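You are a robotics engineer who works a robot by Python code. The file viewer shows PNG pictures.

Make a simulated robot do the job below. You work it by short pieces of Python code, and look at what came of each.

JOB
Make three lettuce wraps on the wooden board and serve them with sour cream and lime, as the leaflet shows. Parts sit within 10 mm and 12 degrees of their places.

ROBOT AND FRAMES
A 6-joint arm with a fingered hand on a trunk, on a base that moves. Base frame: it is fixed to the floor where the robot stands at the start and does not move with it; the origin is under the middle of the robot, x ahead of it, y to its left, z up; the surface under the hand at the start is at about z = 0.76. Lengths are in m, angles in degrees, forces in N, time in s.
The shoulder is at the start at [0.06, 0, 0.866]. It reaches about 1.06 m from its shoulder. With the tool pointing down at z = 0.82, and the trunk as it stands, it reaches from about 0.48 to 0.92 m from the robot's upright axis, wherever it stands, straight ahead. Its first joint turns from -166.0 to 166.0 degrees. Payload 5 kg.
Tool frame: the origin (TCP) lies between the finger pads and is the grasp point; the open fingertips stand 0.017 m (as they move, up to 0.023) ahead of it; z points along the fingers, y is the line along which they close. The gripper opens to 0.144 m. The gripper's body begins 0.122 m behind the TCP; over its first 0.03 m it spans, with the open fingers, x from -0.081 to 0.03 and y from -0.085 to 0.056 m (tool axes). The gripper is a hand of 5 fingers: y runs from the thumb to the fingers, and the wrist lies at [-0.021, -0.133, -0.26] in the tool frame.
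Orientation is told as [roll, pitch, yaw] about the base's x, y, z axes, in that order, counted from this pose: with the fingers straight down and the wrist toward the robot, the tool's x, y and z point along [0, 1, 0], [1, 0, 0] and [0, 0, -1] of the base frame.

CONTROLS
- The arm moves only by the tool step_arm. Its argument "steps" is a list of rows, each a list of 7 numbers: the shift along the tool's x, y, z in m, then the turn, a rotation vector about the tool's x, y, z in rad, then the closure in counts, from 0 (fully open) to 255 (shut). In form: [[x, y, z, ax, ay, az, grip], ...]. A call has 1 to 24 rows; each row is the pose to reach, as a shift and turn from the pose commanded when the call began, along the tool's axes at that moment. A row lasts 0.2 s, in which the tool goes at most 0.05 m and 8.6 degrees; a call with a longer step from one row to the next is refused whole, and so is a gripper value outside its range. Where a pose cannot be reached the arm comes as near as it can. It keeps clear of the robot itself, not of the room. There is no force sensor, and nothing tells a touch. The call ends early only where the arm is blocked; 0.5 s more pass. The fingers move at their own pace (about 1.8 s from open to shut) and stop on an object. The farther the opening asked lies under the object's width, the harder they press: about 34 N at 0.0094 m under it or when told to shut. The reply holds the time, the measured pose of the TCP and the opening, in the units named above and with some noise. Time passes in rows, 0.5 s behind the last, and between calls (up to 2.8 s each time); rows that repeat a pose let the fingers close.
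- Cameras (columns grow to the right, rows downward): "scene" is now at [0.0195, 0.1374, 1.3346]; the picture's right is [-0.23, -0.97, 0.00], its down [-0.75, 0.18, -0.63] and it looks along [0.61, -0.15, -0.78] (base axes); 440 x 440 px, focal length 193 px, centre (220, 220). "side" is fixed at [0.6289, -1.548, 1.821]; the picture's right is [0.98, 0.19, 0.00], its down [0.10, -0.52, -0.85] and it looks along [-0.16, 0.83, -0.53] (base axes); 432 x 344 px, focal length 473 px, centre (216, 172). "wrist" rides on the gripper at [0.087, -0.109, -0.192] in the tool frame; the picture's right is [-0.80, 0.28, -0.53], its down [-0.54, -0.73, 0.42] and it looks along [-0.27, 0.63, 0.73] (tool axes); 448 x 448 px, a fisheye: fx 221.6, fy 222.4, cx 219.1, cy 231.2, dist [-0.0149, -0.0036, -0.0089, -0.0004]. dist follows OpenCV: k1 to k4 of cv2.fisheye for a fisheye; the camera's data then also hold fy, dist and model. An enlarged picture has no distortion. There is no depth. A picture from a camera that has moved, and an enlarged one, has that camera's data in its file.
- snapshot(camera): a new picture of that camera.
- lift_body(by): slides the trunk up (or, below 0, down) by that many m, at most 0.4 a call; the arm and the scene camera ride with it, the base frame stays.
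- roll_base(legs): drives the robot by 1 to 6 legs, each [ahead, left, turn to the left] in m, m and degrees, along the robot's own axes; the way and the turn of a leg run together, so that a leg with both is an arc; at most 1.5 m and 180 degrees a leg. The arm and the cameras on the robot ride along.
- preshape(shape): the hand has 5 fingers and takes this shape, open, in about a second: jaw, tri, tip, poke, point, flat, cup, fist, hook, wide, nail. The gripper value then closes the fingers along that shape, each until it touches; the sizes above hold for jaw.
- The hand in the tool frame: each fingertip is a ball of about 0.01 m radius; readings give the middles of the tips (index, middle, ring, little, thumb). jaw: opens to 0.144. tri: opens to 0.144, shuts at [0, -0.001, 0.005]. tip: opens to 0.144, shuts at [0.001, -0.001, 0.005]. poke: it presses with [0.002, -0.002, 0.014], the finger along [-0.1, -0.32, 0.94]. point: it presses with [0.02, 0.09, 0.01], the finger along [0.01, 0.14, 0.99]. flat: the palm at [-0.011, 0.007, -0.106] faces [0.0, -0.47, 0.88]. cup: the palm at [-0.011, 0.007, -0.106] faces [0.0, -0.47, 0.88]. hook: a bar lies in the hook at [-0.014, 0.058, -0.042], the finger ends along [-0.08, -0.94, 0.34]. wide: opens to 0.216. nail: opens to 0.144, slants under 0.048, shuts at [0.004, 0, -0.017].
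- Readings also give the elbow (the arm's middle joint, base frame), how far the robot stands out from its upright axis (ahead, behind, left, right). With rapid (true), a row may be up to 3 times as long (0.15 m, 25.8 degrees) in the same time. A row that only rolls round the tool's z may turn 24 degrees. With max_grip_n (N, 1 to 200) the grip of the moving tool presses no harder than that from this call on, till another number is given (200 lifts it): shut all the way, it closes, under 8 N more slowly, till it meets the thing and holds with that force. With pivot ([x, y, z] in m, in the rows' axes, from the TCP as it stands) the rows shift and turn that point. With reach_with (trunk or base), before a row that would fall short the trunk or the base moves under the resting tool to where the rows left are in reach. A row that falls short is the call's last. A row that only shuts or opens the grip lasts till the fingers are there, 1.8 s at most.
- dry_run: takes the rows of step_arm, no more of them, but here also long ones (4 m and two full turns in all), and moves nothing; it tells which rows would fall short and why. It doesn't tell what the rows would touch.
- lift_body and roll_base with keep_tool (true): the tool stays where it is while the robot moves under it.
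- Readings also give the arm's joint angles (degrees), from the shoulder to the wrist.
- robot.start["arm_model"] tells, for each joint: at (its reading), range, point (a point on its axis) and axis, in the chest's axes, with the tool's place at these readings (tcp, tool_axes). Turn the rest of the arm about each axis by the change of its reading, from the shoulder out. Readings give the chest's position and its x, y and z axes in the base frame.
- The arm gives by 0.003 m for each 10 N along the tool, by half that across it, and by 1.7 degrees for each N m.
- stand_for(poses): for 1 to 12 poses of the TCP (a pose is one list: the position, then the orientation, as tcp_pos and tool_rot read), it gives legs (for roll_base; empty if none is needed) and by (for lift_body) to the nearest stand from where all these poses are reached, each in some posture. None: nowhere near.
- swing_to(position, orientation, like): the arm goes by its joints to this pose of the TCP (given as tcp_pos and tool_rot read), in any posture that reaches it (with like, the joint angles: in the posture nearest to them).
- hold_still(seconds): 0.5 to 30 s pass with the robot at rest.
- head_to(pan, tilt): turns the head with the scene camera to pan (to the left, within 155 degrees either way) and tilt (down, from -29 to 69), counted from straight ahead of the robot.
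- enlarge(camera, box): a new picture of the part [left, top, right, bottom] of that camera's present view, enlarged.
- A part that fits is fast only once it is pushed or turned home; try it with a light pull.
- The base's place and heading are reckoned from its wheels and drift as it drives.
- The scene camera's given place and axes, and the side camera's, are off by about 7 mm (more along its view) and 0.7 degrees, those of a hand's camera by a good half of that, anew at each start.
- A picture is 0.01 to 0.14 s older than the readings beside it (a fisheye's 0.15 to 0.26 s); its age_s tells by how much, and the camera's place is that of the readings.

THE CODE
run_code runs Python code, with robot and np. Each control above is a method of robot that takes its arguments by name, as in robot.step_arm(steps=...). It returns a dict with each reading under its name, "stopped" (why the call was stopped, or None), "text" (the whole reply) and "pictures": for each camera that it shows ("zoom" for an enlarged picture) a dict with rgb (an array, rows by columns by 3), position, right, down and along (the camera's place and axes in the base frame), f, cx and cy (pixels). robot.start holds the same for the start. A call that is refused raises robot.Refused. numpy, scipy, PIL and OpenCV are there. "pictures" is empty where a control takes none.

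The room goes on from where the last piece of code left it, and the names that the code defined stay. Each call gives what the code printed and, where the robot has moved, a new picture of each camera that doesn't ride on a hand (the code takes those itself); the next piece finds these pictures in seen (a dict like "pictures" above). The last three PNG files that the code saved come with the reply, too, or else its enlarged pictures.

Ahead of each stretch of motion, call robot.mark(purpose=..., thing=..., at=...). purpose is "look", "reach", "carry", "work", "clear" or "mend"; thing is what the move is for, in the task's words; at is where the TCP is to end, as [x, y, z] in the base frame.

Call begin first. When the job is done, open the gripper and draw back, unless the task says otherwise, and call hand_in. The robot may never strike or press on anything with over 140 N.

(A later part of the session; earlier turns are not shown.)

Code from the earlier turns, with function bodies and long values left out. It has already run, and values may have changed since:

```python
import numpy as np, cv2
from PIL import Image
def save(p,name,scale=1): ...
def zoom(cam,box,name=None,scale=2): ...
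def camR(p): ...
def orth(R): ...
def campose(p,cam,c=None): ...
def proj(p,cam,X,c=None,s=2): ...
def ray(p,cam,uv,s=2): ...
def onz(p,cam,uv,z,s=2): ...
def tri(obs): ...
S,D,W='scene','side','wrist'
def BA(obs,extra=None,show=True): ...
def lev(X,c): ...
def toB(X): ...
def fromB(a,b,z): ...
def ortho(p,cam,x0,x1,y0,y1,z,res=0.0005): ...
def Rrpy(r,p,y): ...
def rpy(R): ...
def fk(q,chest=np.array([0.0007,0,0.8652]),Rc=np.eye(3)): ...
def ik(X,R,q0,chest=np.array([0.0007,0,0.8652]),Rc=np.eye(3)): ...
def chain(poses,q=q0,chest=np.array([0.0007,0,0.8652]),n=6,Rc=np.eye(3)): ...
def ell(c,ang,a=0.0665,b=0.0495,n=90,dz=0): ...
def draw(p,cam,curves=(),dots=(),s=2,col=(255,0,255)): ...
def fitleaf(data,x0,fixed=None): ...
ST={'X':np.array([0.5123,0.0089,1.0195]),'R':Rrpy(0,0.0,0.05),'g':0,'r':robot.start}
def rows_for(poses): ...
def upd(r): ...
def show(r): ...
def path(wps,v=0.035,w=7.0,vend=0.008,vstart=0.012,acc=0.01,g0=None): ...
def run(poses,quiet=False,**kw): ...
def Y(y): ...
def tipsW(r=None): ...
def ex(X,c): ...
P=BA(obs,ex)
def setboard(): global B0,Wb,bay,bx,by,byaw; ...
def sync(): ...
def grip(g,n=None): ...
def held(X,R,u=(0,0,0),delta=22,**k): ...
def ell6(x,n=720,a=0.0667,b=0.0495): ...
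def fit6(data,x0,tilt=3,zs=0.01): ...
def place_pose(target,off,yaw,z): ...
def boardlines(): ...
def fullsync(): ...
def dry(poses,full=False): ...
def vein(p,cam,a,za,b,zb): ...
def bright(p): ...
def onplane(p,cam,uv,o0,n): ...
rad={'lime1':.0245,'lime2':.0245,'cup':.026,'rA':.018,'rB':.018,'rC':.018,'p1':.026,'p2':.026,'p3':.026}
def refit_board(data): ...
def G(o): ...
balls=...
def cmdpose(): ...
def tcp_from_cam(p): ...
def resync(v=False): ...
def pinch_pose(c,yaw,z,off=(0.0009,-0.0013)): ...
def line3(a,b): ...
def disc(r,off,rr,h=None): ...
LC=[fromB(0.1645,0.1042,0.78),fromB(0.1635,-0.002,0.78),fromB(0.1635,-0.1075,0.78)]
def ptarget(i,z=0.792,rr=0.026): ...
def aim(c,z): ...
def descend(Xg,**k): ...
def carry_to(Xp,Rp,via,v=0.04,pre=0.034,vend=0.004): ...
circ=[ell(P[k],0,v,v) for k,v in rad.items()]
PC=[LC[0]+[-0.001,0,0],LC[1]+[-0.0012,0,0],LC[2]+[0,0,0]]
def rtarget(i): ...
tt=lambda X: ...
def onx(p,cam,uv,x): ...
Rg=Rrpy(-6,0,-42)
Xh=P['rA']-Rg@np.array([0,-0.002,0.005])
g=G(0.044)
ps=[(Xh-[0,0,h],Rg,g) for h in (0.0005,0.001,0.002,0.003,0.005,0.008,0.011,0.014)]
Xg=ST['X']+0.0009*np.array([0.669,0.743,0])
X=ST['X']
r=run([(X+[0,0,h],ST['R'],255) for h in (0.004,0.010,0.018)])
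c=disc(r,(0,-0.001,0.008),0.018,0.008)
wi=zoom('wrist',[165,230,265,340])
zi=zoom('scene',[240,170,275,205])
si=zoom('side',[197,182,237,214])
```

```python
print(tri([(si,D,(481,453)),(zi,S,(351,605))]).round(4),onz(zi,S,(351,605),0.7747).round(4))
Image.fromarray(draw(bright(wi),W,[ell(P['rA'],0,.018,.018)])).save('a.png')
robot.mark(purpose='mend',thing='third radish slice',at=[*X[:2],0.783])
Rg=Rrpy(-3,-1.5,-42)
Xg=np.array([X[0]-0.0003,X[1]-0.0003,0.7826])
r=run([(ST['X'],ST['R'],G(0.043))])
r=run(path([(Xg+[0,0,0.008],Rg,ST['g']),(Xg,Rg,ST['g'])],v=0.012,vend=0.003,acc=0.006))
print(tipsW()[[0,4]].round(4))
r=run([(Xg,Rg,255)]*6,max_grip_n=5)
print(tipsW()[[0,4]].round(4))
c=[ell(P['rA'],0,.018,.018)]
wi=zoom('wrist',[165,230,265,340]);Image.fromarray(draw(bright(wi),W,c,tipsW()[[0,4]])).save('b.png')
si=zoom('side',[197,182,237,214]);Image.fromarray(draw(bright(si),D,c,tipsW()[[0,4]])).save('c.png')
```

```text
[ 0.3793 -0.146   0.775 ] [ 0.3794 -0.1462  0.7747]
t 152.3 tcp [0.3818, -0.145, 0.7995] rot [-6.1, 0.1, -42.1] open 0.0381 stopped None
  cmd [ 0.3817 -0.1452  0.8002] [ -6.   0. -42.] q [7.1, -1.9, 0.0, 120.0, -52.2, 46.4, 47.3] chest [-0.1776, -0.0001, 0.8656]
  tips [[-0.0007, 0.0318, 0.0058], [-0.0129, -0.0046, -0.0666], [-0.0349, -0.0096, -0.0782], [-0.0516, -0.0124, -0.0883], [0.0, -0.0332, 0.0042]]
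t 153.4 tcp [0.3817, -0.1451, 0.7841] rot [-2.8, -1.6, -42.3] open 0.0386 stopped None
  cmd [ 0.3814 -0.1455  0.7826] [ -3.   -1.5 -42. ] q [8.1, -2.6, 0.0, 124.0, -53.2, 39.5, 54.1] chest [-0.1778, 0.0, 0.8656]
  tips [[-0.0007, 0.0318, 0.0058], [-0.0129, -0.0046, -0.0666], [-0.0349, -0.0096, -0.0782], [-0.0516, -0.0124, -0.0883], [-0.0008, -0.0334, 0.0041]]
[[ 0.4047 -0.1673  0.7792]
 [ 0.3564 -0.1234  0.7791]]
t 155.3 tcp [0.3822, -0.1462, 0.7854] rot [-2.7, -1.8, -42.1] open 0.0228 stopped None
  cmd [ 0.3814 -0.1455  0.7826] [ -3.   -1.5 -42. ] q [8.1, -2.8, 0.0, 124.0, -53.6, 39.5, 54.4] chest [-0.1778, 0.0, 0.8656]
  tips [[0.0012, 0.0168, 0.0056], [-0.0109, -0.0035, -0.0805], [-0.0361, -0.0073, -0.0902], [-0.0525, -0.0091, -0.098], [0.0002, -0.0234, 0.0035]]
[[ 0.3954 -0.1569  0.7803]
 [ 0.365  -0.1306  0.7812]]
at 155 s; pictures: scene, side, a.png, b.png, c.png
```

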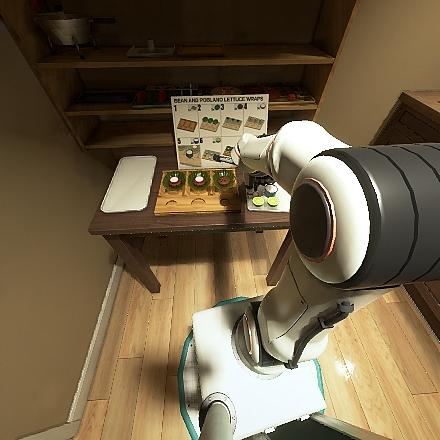

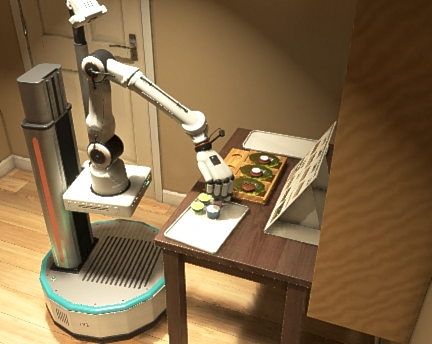

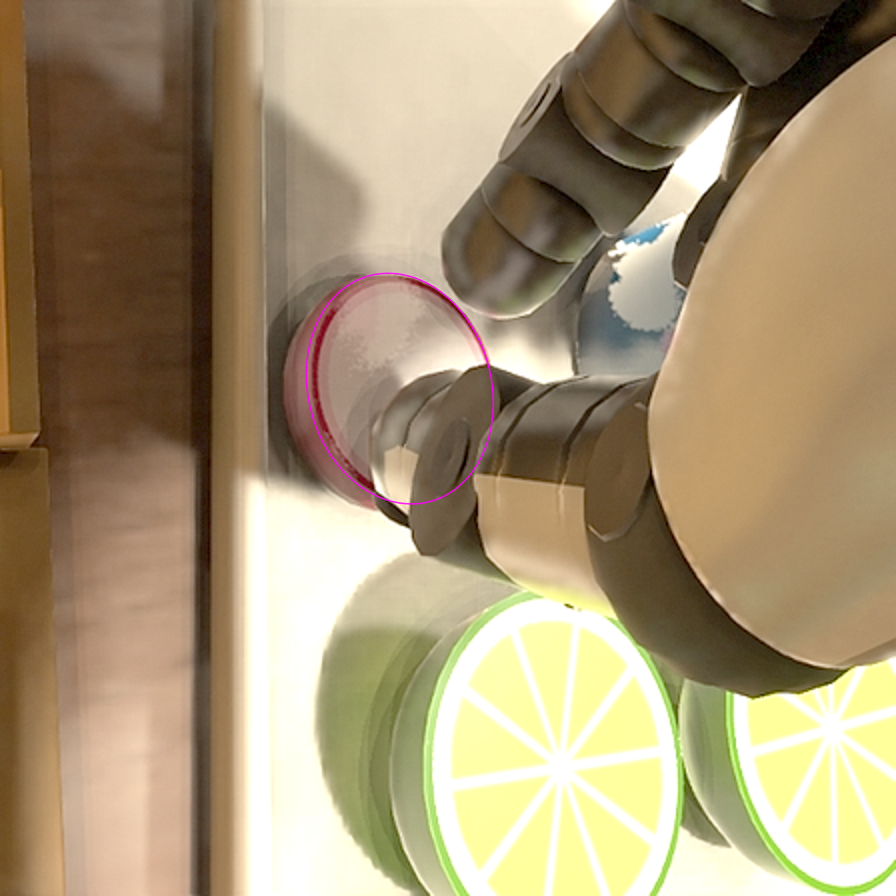

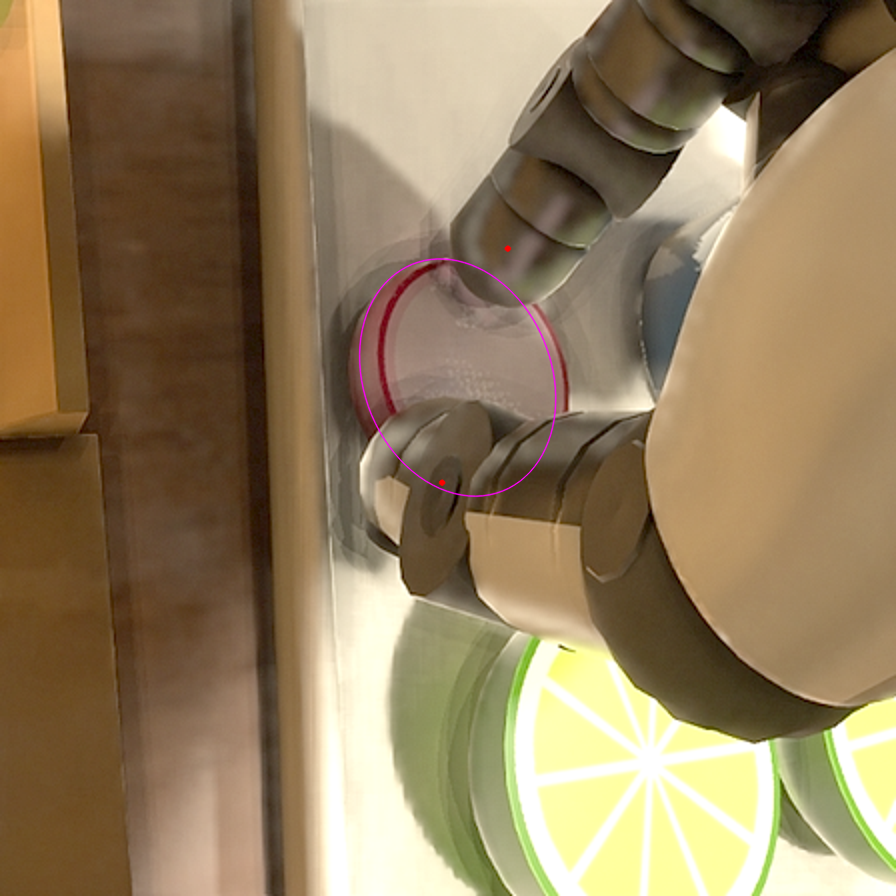

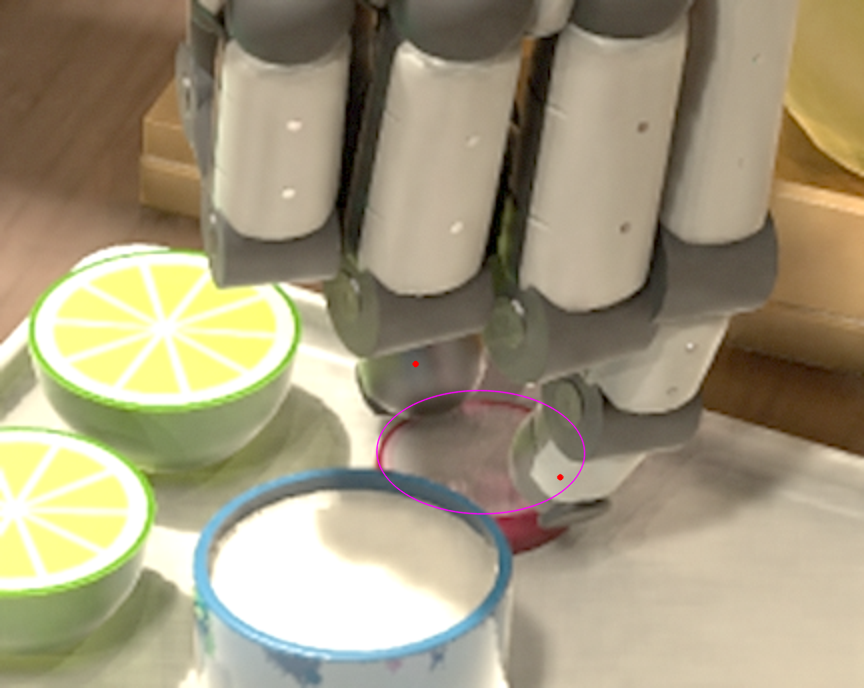

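```python
u=np.array([np.cos(np.radians(-39)),np.sin(np.radians(-39)),0])
X=ST['X']+[0,0,0.0012]
robot.mark(purpose='mend',thing='third radish slice',at=(X+0.054*u).tolist())
r=run([(X,ST['R'],G(0.0355))]*2,max_grip_n=3)
print(tipsW()[[0,4]].round(4))
r=run(path([(X+0.054*u+[0,0,0.0003],ST['R'],ST['g'])],v=0.009,vstart=0.003,vend=0.003,acc=0.003))
T=tipsW()[[0,4]];print(T.round(4)); c=[ell([*T.mean(0)[:2],0.7747],0,.018,.018)]
wi=zoom('wrist',[165,230,265,340]);Image.fromarray(draw(bright(wi),W,c,tipsW()[[0,4]])).save('a.png')
si=zoom('side',[195,182,255,230]);Image.fromarray(draw(bright(si),D,c+circ,tipsW()[[0,4]])).save('b.png')
zi=zoom('scene',[240,168,280,208]);Image.fromarray(draw(bright(zi),S,c,tipsW()[[0,4]])).save('c.png')
```

```text
t 156.2 tcp [0.3828, -0.1451, 0.7831] rot [-3.0, -1.7, -42.2] open 0.0368 stopped None
  cmd [ 0.3814 -0.1455  0.7838] [ -3.   -1.5 -42. ] q [8.1, -2.7, 0.0, 124.0, -53.4, 39.5, 54.2] chest [-0.1776, -0.0001, 0.8655]
  tips [[-0.0003, 0.028, 0.0062], [-0.0118, -0.0049, -0.0725], [-0.0348, -0.0104, -0.0801], [-0.0518, -0.0111, -0.0908], [0.0005, -0.0284, 0.0042]]
[[ 0.4032 -0.1645  0.7778]
 [ 0.3621 -0.1259  0.778 ]]
t 158.5 tcp [0.4237, -0.1794, 0.7843] rot [-2.9, -1.5, -42.2] open 0.0376 stopped None
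  cmd [ 0.4234 -0.1795  0.7841] [ -3.   -1.5 -42. ] q [11.7, 4.6, 0.0, 115.7, -50.1, 38.2, 48.8] chest [-0.1774, -0.0002, 0.8656]
  tips [[0.0, 0.0275, 0.006], [-0.0119, -0.005, -0.0667], [-0.0359, -0.0101, -0.0777], [-0.0526, -0.0123, -0.088], [-0.0001, -0.0306, 0.0039]]
[[ 0.444  -0.1982  0.779 ]
 [ 0.4009 -0.1591  0.7796]]
at 158 s; pictures: scene, side, a.png, b.png, c.png
```

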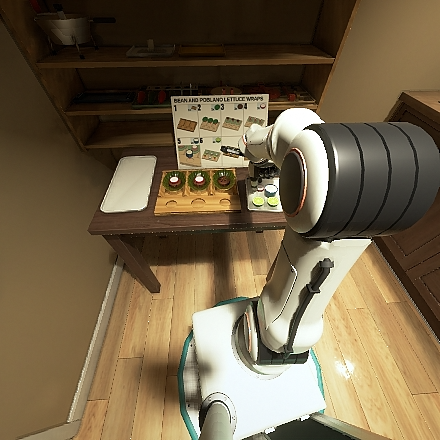

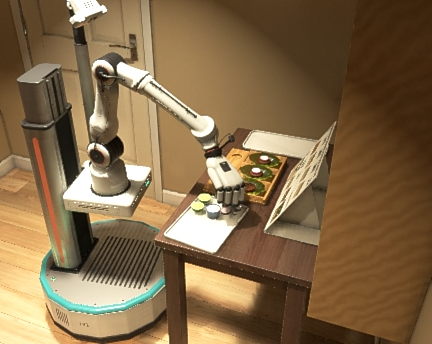

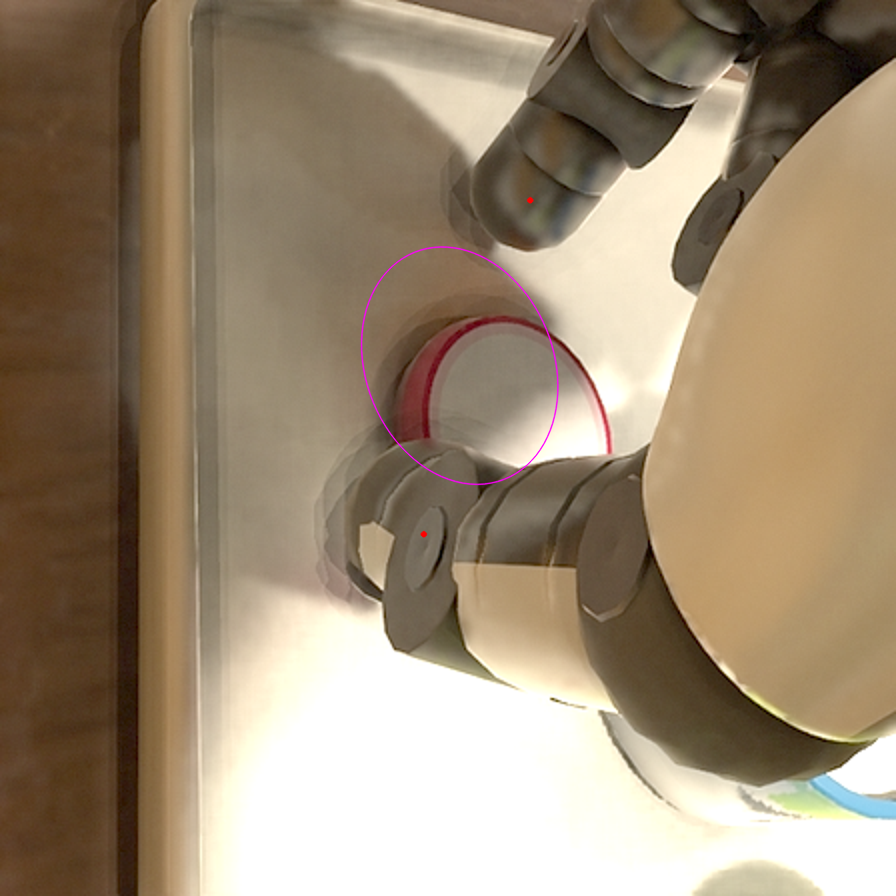

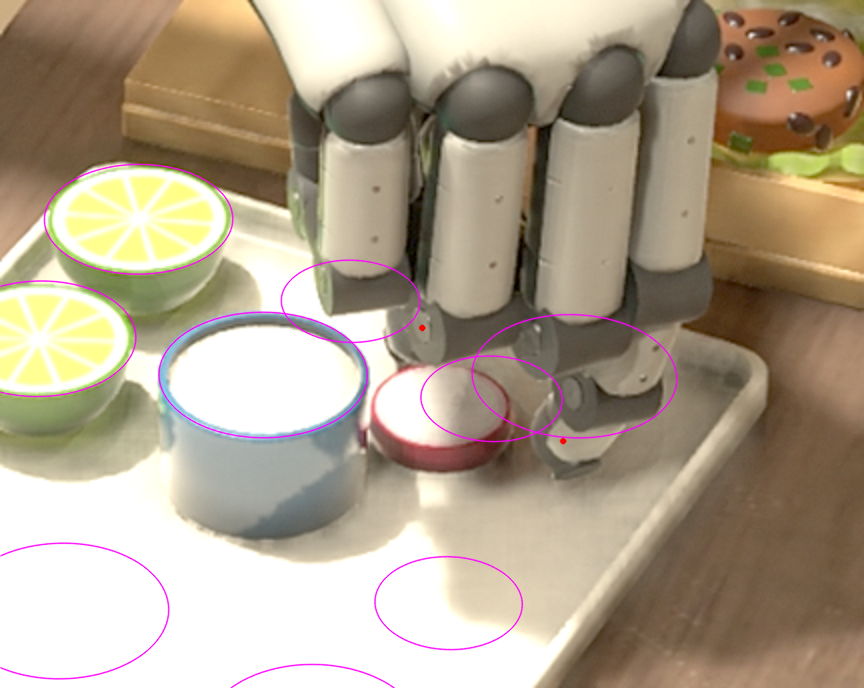

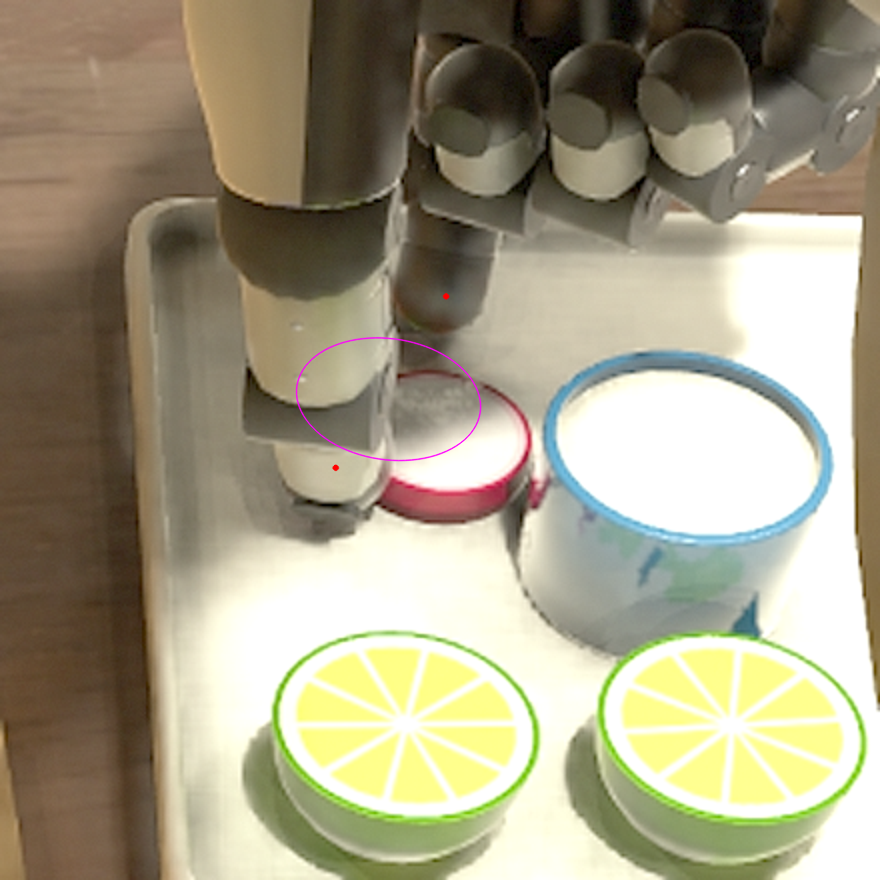

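```python
rA=tri([(si,D,(440,405)),(zi,S,(437,431))]); print(rA.round(4),onz(zi,S,(437,431),0.7747).round(4))
Image.fromarray(draw(bright(wi),W,[ell([*rA[:2],0.7747],0,.018,.018)])).save('a.png')
caps=[((0.002,-0.0334,-0.018),(0.002,-0.0645,-0.031),0.0115),((0.002,-0.0645,-0.031),(0.002,-0.066,-0.07),0.0135),
      ((0.002,0.033,-0.016),(0.002,0.052,-0.026),0.0095),((0.002,0.052,-0.026),(0.004,0.068,-0.06),0.0105),
      ((-0.012,0.04,-0.040),(-0.012,0.006,-0.0454),0.0115),((-0.036,0.027,-0.044),(-0.036,-0.005,-0.056),0.0125),((-0.06,0.017,-0.061),(-0.056,-0.005,-0.067),0.012)]
def dcyl(Q,c,rr,top):
    dr=np.linalg.norm(Q[:,:2]-c[:2],axis=1)-rr; dz=Q[:,2]-top
    return np.where((dr>0)&(dz>0),np.hypot(dr,dz),np.maximum(dr,dz))
def drim(Q,p0,n):
    d=np.abs((Q[:,:2]-p0)@n-0.003)-0.003; dz=Q[:,2]-0.7745
    return np.where((d>0)&(dz>0),np.hypot(d,dz),np.maximum(d,dz))
def clear(c,yaw,roll):
    R=Rrpy(roll,0,yaw); X=np.array([c[0],c[1],0.776])-R@np.array([0.002,0,-0.017]); out={}
    Q=[];rr=[]
    for a,b,r_ in caps: Q.append(np.linspace(a,b,12)); rr+=[r_]*12
    Q=np.vstack(Q)@R.T+X; rr=np.array(rr)
    out['cup']=(dcyl(Q,P['cup'],0.026,0.801)-rr).min(); out['lime']=(dcyl(Q,P['lime1'],0.024,0.7915)-rr).min()
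    out['left']=(drim(Q,np.array([0.4244,-0.1314]),np.array([0.268,0.9635]))-rr).min(); out['back']=(drim(Q,np.array([0.4744,-0.2025]),np.array([0.9605,-0.278]))-rr).min()
    return {k:round(v*1000,1) for k,v in out.items()}
for c in (rA,rA+[0.016,-0.012,0],rA+[0.012,-0.018,0]):
    print(c.round(3))
    for roll in (0,-8,-14):
        print(roll,[(y,min(clear(c,y,roll).values()),min(clear(c,y,roll),key=clear(c,y,roll).get)) for y in (-60,-52,-45,-38,-30,-20,-10)])
```

```text
[ 0.4104 -0.1844  0.7752] [ 0.4113 -0.1846  0.7747]
[ 0.41  -0.184  0.775]
0 [(-60, np.float64(-10.5), 'cup'), (-52, np.float64(-8.9), 'cup'), (-45, np.float64(-6.9), 'cup'), (-38, np.float64(-4.9), 'cup'), (-30, np.float64(-4.4), 'lime'), (-20, np.float64(-4.2), 'lime'), (-10, np.float64(-0.8), 'cup')]
-8 [(-60, np.float64(-5.5), 'cup'), (-52, np.float64(-3.4), 'cup'), (-45, np.float64(-1.4), 'cup'), (-38, np.float64(0.5), 'cup'), (-30, np.float64(-3.9), 'lime'), (-20, np.float64(-4.7), 'lime'), (-10, np.float64(-0.7), 'cup')]
-14 [(-60, np.float64(-1.8), 'cup'), (-52, np.float64(0.5), 'cup'), (-45, np.float64(2.5), 'cup'), (-38, np.float64(1.4), 'lime'), (-30, np.float64(-3.5), 'lime'), (-20, np.float64(-5.1), 'lime'), (-10, np.float64(-1.5), 'lime')]
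[ 0.426 -0.196  0.775]
0 [(-60, np.float64(-3.3), 'cup'), (-52, np.float64(-1.1), 'cup'), (-45, np.float64(0.3), 'back'), (-38, np.float64(-0.6), 'back'), (-30, np.float64(-1.5), 'back'), (-20, np.float64(-2.1), 'back'), (-10, np.float64(-9.9), 'cup')]
-8 [(-60, np.float64(2.8), 'cup'), (-52, np.float64(1.0), 'back'), (-45, np.float64(0.1), 'back'), (-38, np.float64(-0.8), 'back'), (-30, np.float64(-1.7), 'back'), (-20, np.float64(-2.1), 'back'), (-10, np.float64(-8.7), 'cup')]
-14 [(-60, np.float64(3.0), 'back'), (-52, np.float64(0.7), 'back'), (-45, np.float64(-0.2), 'back'), (-38, np.float64(-1.0), 'back'), (-30, np.float64(-1.8), 'back'), (-20, np.float64(-2.2), 'back'), (-10, np.float64(-7.9), 'cup')]
[ 0.422 -0.202  0.775]
0 [(-60, np.float64(-3.6), 'cup'), (-52, np.float64(-1.6), 'cup'), (-45, np.float64(0.0), 'cup'), (-38, np.float64(0.1), 'back'), (-30, np.float64(-0.9), 'cup'), (-20, np.float64(-8.3), 'cup'), (-10, np.float64(-16.5), 'cup')]
-8 [(-60, np.float64(1.9), 'cup'), (-52, np.float64(2.1), 'back'), (-45, np.float64(0.6), 'back'), (-38, np.float64(-0.0), 'back'), (-30, np.float64(-0.6), 'back'), (-20, np.float64(-7.5), 'cup'), (-10, np.float64(-15.5), 'cup')]
-14 [(-60, np.float64(4.5), 'back'), (-52, np.float64(1.7), 'back'), (-45, np.float64(0.3), 'back'), (-38, np.float64(-0.2), 'back'), (-30, np.float64(-0.8), 'back'), (-20, np.float64(-7.0), 'cup'), (-10, np.float64(-14.8), 'cup')]
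at 158 s; pictures: a.png
```

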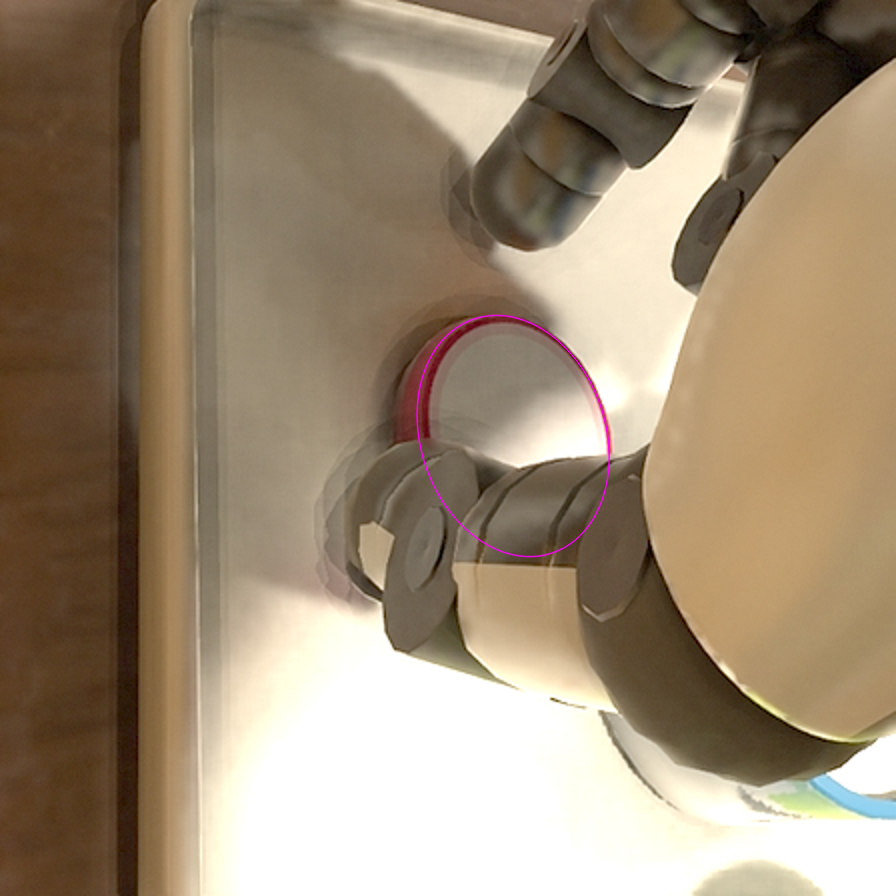

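```python
P['rA']=np.array([0.4108,-0.1845,0.7747])
for y in (85,90,95,100,105,110,120): print(y,{k:float(v) for k,v in clear(P['rA'],y,0).items()})
qn=np.array(ST['r']['joint angles']); ch=np.array(ST['r']['chest position'])
chain([('up',[0.42,-0.18,0.83],[0,0,-30]),('a',[0.41,-0.184,0.83],[0,0,40])]+[(str(y),[0.41,-0.184,0.76],[0,0,y]) for y in (90,100,105,110)],q=qn,chest=ch)
for y in (100,105):
    dry(path([([0.42,-0.18,0.83],Y(-30),0),([0.41,-0.184,0.82],Y(y),0),([0.41,-0.184,0.759],Y(y),0)]))
```

```text
85 {'cup': 0.4, 'lime': 57.8, 'left': 0.6, 'back': 31.9}
90 {'cup': 3.3, 'lime': 54.1, 'left': 1.0, 'back': 34.3}
95 {'cup': 6.2, 'lime': 49.4, 'left': 1.6, 'back': 32.0}
100 {'cup': 9.0, 'lime': 44.5, 'left': 2.6, 'back': 27.2}
105 {'cup': 11.9, 'lime': 39.6, 'left': 4.0, 'back': 22.7}
110 {'cup': 14.6, 'lime': 34.6, 'left': 5.8, 'back': 18.6}
120 {'cup': 19.9, 'lime': 25.0, 'left': 10.7, 'back': 11.5}
up [ 18.   0. 113. -24.  36.  13.] err 0.0 worst 0.0 min|q5| 35 elbow [-0.08 -0.01  1.22] wr [ 0.29 -0.13  1.09]
a [  33.   14.   96.   19.   75. -111.] err 0.0 worst 0.0 min|q5| 34 elbow [-0.01 -0.07  1.2 ] wr [ 0.32 -0.29  1.09]
90 [  30.   35.   76.   -4.  109. -161.] err 0.0 worst 0.0 min|q5| 81 elbow [ 0.09 -0.12  1.13] wr [ 0.43 -0.32  1.02]
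100 [  29.   38.   71.  -11.  117. -171.] err 0.0 worst 0.0 min|q5| 110 elbow [ 0.1  -0.12  1.12] wr [ 0.45 -0.31  1.02]
105 [  27.   38.   71.  -13.  117. -172.] err 9.7 worst 9.7 min|q5| 117 elbow [ 0.1  -0.11  1.12] wr [ 0.46 -0.3   1.02]
110 [  26.   38.   71.  -15.  116. -172.] err 20.6 worst 20.6 min|q5| 116 elbow [ 0.1  -0.11  1.12] wr [ 0.47 -0.28  1.03]
dry: every row is in reach
dry: would fall short: row 20, 21, 22, 23, 24 (row 20: joint 6 at its end (1 is at the shoulder); short by 0.001 m and 4.0 degrees; another posture of the arm reaches the last pose; with reach_with the robot looks for a place from which the rows are in reach)
at 158 s; pictures: scene, side
```

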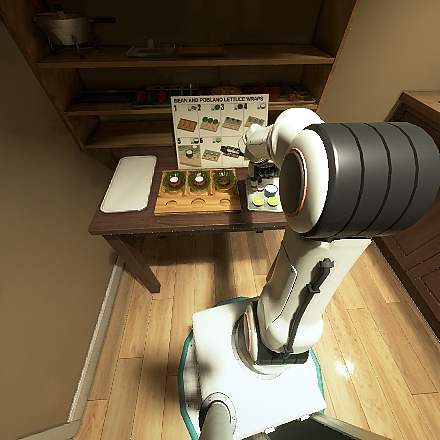

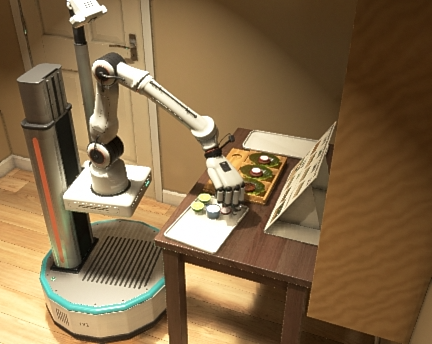

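```python
X=ST['X']
Xg,Rg=pinch_pose(P['rA'],98,0.79,off=(0.002,-0.0005))
robot.mark(purpose='reach',thing='third radish slice',at=[Xg[0],Xg[1],0.759])
r=run(path([(X+[-0.001,0.002,0.025],ST['R'],ST['g']),([0.418,-0.18,0.84],Y(-20),G(0.05))],v=0.03,vstart=0.006,vend=0.02),quiet=True)
r=upd(robot.preshape(shape='nail')); ST['g']=0
ps=path([([0.414,-0.183,0.842],Y(45),G(0.05)),(Xg+[0,0,0.025],Rg,G(0.045)),(Xg,Rg,G(0.045))],v=0.04,w=8.2); print(len(ps))
if dry(ps+[(Xg-[0,0,0.031],Rg,G(0.045))]):
    r=run(ps); resync(True)
    circ=[ell(P[k],0,rad[k],rad[k]) for k in ('rA','cup','lime1','lime2')]
    wi=zoom('wrist',[135,215,295,385]);Image.fromarray(draw(wi,W,circ+balls(),tipsW()[[0,4]])).save('a.png')
    zi=zoom('scene',[237,160,287,210]);Image.fromarray(draw(bright(zi),S,circ,tipsW()[[0,4]])).save('c.png')
    print(tipsW()[[0,4]].round(4))
```

```text
19
dry: every row is in reach
t 166.2 tcp [0.4132, -0.1837, 0.7898] rot [0.1, -0.2, 98.0] open 0.044 stopped None
  cmd [ 0.4127 -0.1837  0.79  ] [ 0.  0. 98.] q [28.7, 37.2, 0.0, 68.6, -12.0, 120.5, -170.1] chest [-0.1775, -0.001, 0.8656]
  tips [[0.002, 0.0335, -0.0161], [-0.0135, -0.0047, -0.0664], [-0.0359, -0.0101, -0.0777], [-0.0526, -0.0123, -0.088], [0.0015, -0.0331, -0.0182]]
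resync [-0.0003  0.0001  0.0001] [-4.000e-02  0.000e+00  9.799e+01]
[[ 0.4066 -0.1509  0.806 ]
 [ 0.4164 -0.2167  0.8079]]
at 166 s; pictures: scene, side, a.png, c.png
```

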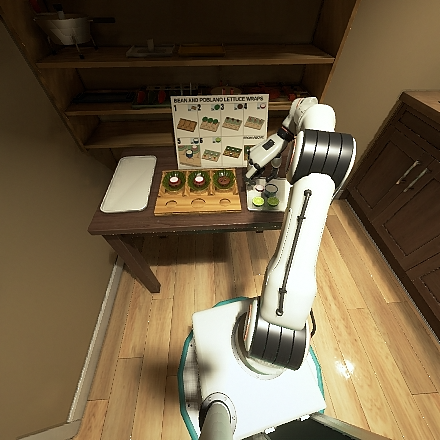

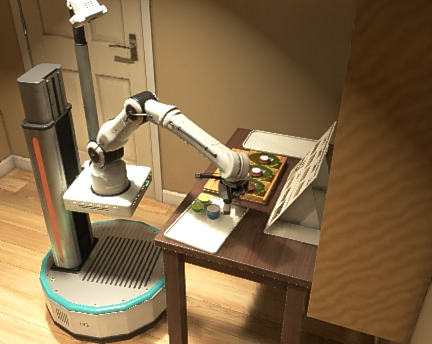

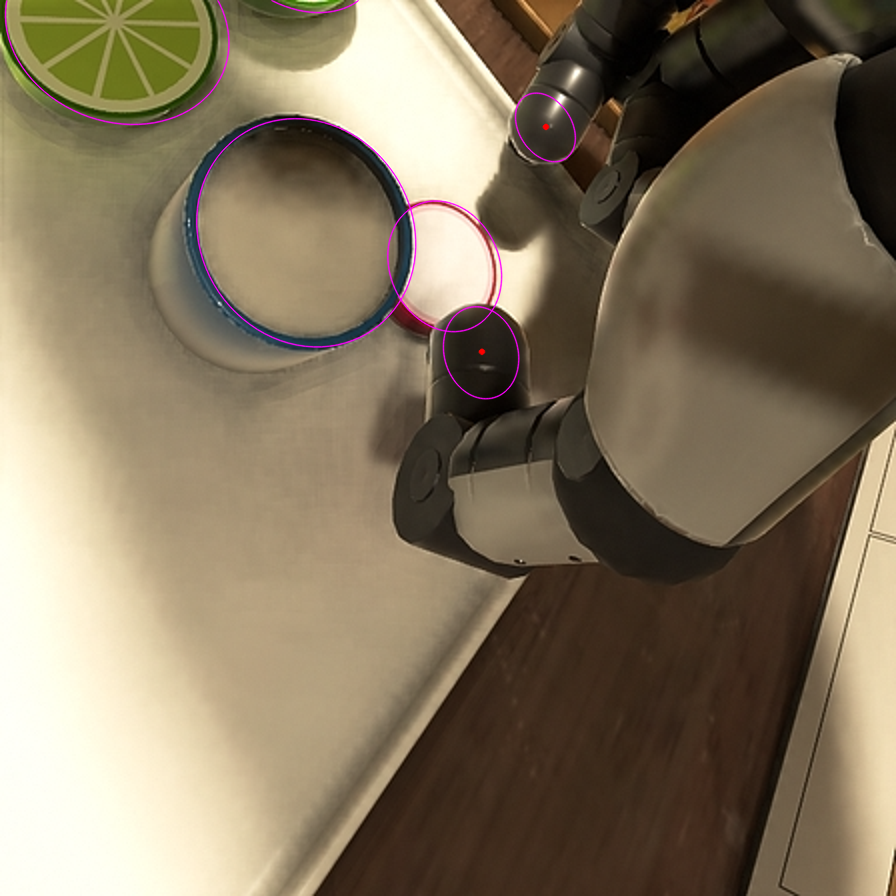

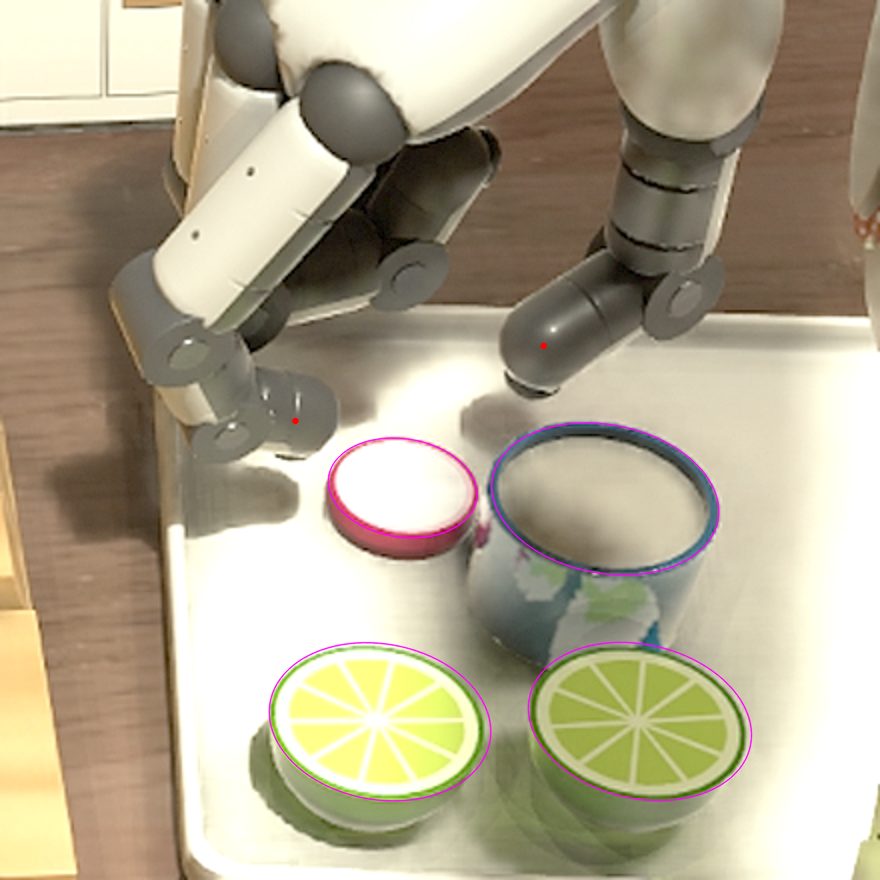

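```python
Xg=aim(P['rA']+[-0.0003,0,0],0.7592); print(Xg)
robot.mark(purpose='reach',thing='third radish slice',at=Xg.tolist())
r=descend(Xg)
if abs(r['tcp_pos'][2]-Xg[2])<0.003:
    r=grip(255,5)
    if r['fingertips'][1][2]>-0.071: r=run([(Xg,ST['R'],255)]*2)
    robot.mark(purpose='carry',thing='third radish slice',at=[*LC[2][:2],0.79])
    r=run([(Xg+[0,0,h],ST['R'],255) for h in (0.004,0.011,0.019,0.027,0.035)])
c=disc(r,(0.002,0,-0.014),0.018,0.0075)
zi=zoom('scene',[237,160,287,210]);Image.fromarray(draw(bright(zi),S,c,tipsW()[[0,4]])).save('b.png')
wk=zoom('wrist',[175,225,275,335]);Image.fromarray(draw(bright(wk),W,c,tipsW()[[0,4]])).save('c.png')
```

```text
[ 0.41140679 -0.18434617  0.7592    ]
t 167.2 tcp [0.4116, -0.1832, 0.7593] rot [0.2, -0.3, 97.9] open 0.0437 stopped None
  cmd [ 0.4114 -0.1843  0.7592] [-0.  0. 98.] q [28.8, 38.3, 0.0, 71.1, -9.6, 115.9, -169.2] chest [-0.1775, -0.0009, 0.8656]
  tips [[0.002, 0.0335, -0.0161], [-0.0135, -0.0047, -0.0664], [-0.0359, -0.0101, -0.0777], [-0.0526, -0.0123, -0.088], [0.0015, -0.0331, -0.0182]]
t 168.3 tcp [0.4117, -0.1844, 0.7584] rot [0.2, -0.2, 97.9] open 0.0329 stopped None
  cmd [ 0.4114 -0.1843  0.7592] [-0.  0. 98.] q [28.8, 38.3, 0.0, 71.2, -9.6, 115.8, -169.3] chest [-0.1775, -0.0009, 0.8655]
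  tips [[0.0024, 0.025, -0.0166], [-0.0131, -0.0063, -0.0701], [-0.0364, -0.0098, -0.0811], [-0.051, -0.0111, -0.0902], [0.0032, -0.0279, -0.0179]]
t 169.0 tcp [0.4117, -0.1844, 0.7586] rot [0.1, -0.2, 97.9] open 0.0316 stopped None
  cmd [ 0.4114 -0.1843  0.7592] [-0.  0. 98.] q [28.8, 38.2, 0.0, 71.2, -9.6, 115.8, -169.2] chest [-0.1775, -0.001, 0.8656]
  tips [[0.0024, 0.025, -0.0166], [-0.012, -0.005, -0.0799], [-0.0352, -0.0093, -0.0896], [-0.0517, -0.0091, -0.0975], [0.003, -0.0268, -0.0181]]
t 170.4 tcp [0.412, -0.1837, 0.7937] rot [0.1, -0.1, 97.9] open 0.0315 stopped None
  cmd [ 0.4114 -0.1843  0.7942] [-0.  0. 98.] q [28.8, 36.8, 0.0, 68.5, -12.4, 121.1, -170.3] chest [-0.1775, -0.0009, 0.8655]
  tips [[0.0024, 0.025, -0.0166], [-0.0118, -0.0044, -0.0809], [-0.0363, -0.0072, -0.0914], [-0.0517, -0.0091, -0.0975], [0.003, -0.0268, -0.0181]]
at 170 s; pictures: scene, side, b.png, c.png
```

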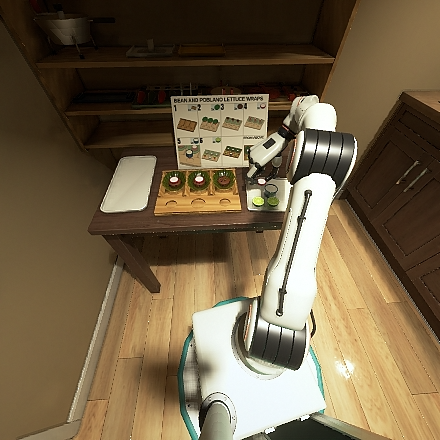

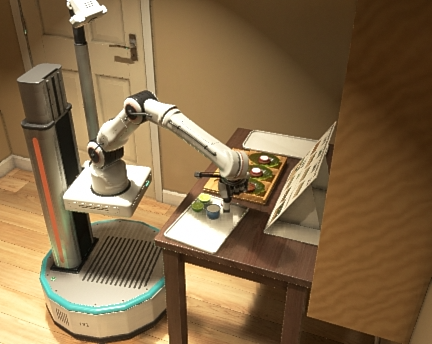

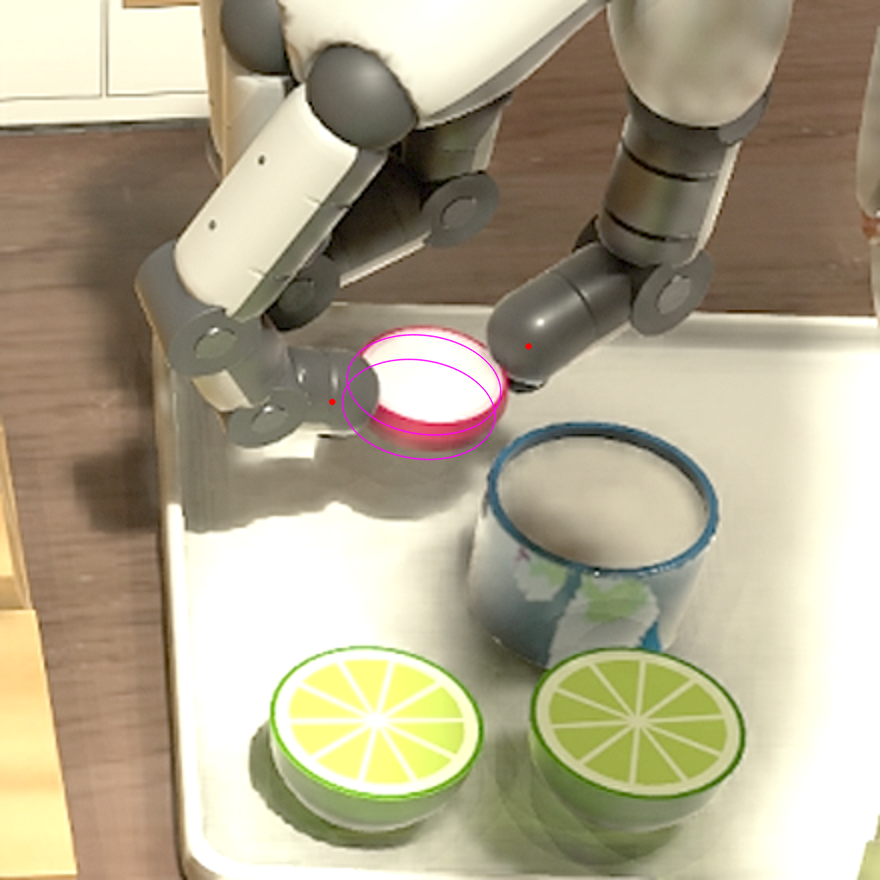

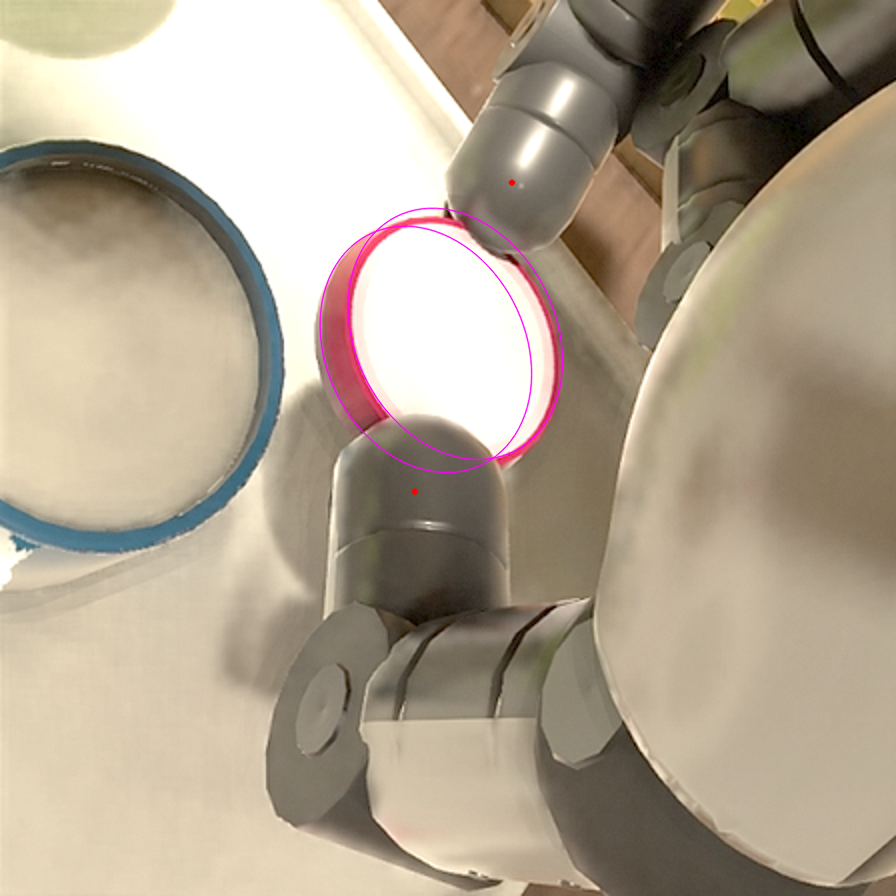

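```python
Xp,Rp=place_pose(PC[2],(0.002,-0.0005),28,0.7902)
robot.mark(purpose='carry',thing='third radish slice',at=Xp.tolist())
X=ST['X']
ps=path([(X+[0.008,0.02,0.024],Y(86),255),([0.455,-0.09,0.828],Y(48),255),(Xp+[-0.002,-0.005,0.022],Y(30),255),(Xp+[0,0,0.009],Rp,255),(Xp,Rp,255)],v=0.036,w=7,vend=0.004,vstart=0.008,acc=0.008); print(len(ps))
def rtarget(i): return ell([*PC[i][:2],0.8045],0,0.018,0.018)
if dry(ps):
    r=run(ps)
    wi=zoom('wrist',[165,215,285,345]);Image.fromarray(draw(bright(wi),W,[rtarget(2)],tipsW()[[0,4]])).save('a.png')
    si=zoom('side',[229,163,273,198]);Image.fromarray(draw(bright(si),D,[rtarget(2)],tipsW()[[0,4]])).save('b.png')
    zi=zoom('scene',[185,155,245,205]);Image.fromarray(draw(bright(zi),S,[rtarget(2),rtarget(1)],tipsW()[[0,4]])).save('c.png')
```

```text
16
dry: every row is in reach
t 174.1 tcp [0.4763, -0.0404, 0.791] rot [0.0, 0.4, 28.1] open 0.0294 stopped None
  cmd [ 0.4754 -0.0412  0.7902] [ 0.  0. 28.] q [13.9, 13.0, 0.0, 103.6, 25.2, 47.4, -78.4] chest [-0.1778, -0.0005, 0.8656]
  tips [[0.003, 0.0241, -0.0153], [-0.0131, -0.004, -0.0782], [-0.0356, -0.008, -0.0878], [-0.0507, -0.0103, -0.0943], [0.003, -0.0268, -0.0181]]
at 174 s; pictures: scene, side, a.png, b.png, c.png
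```

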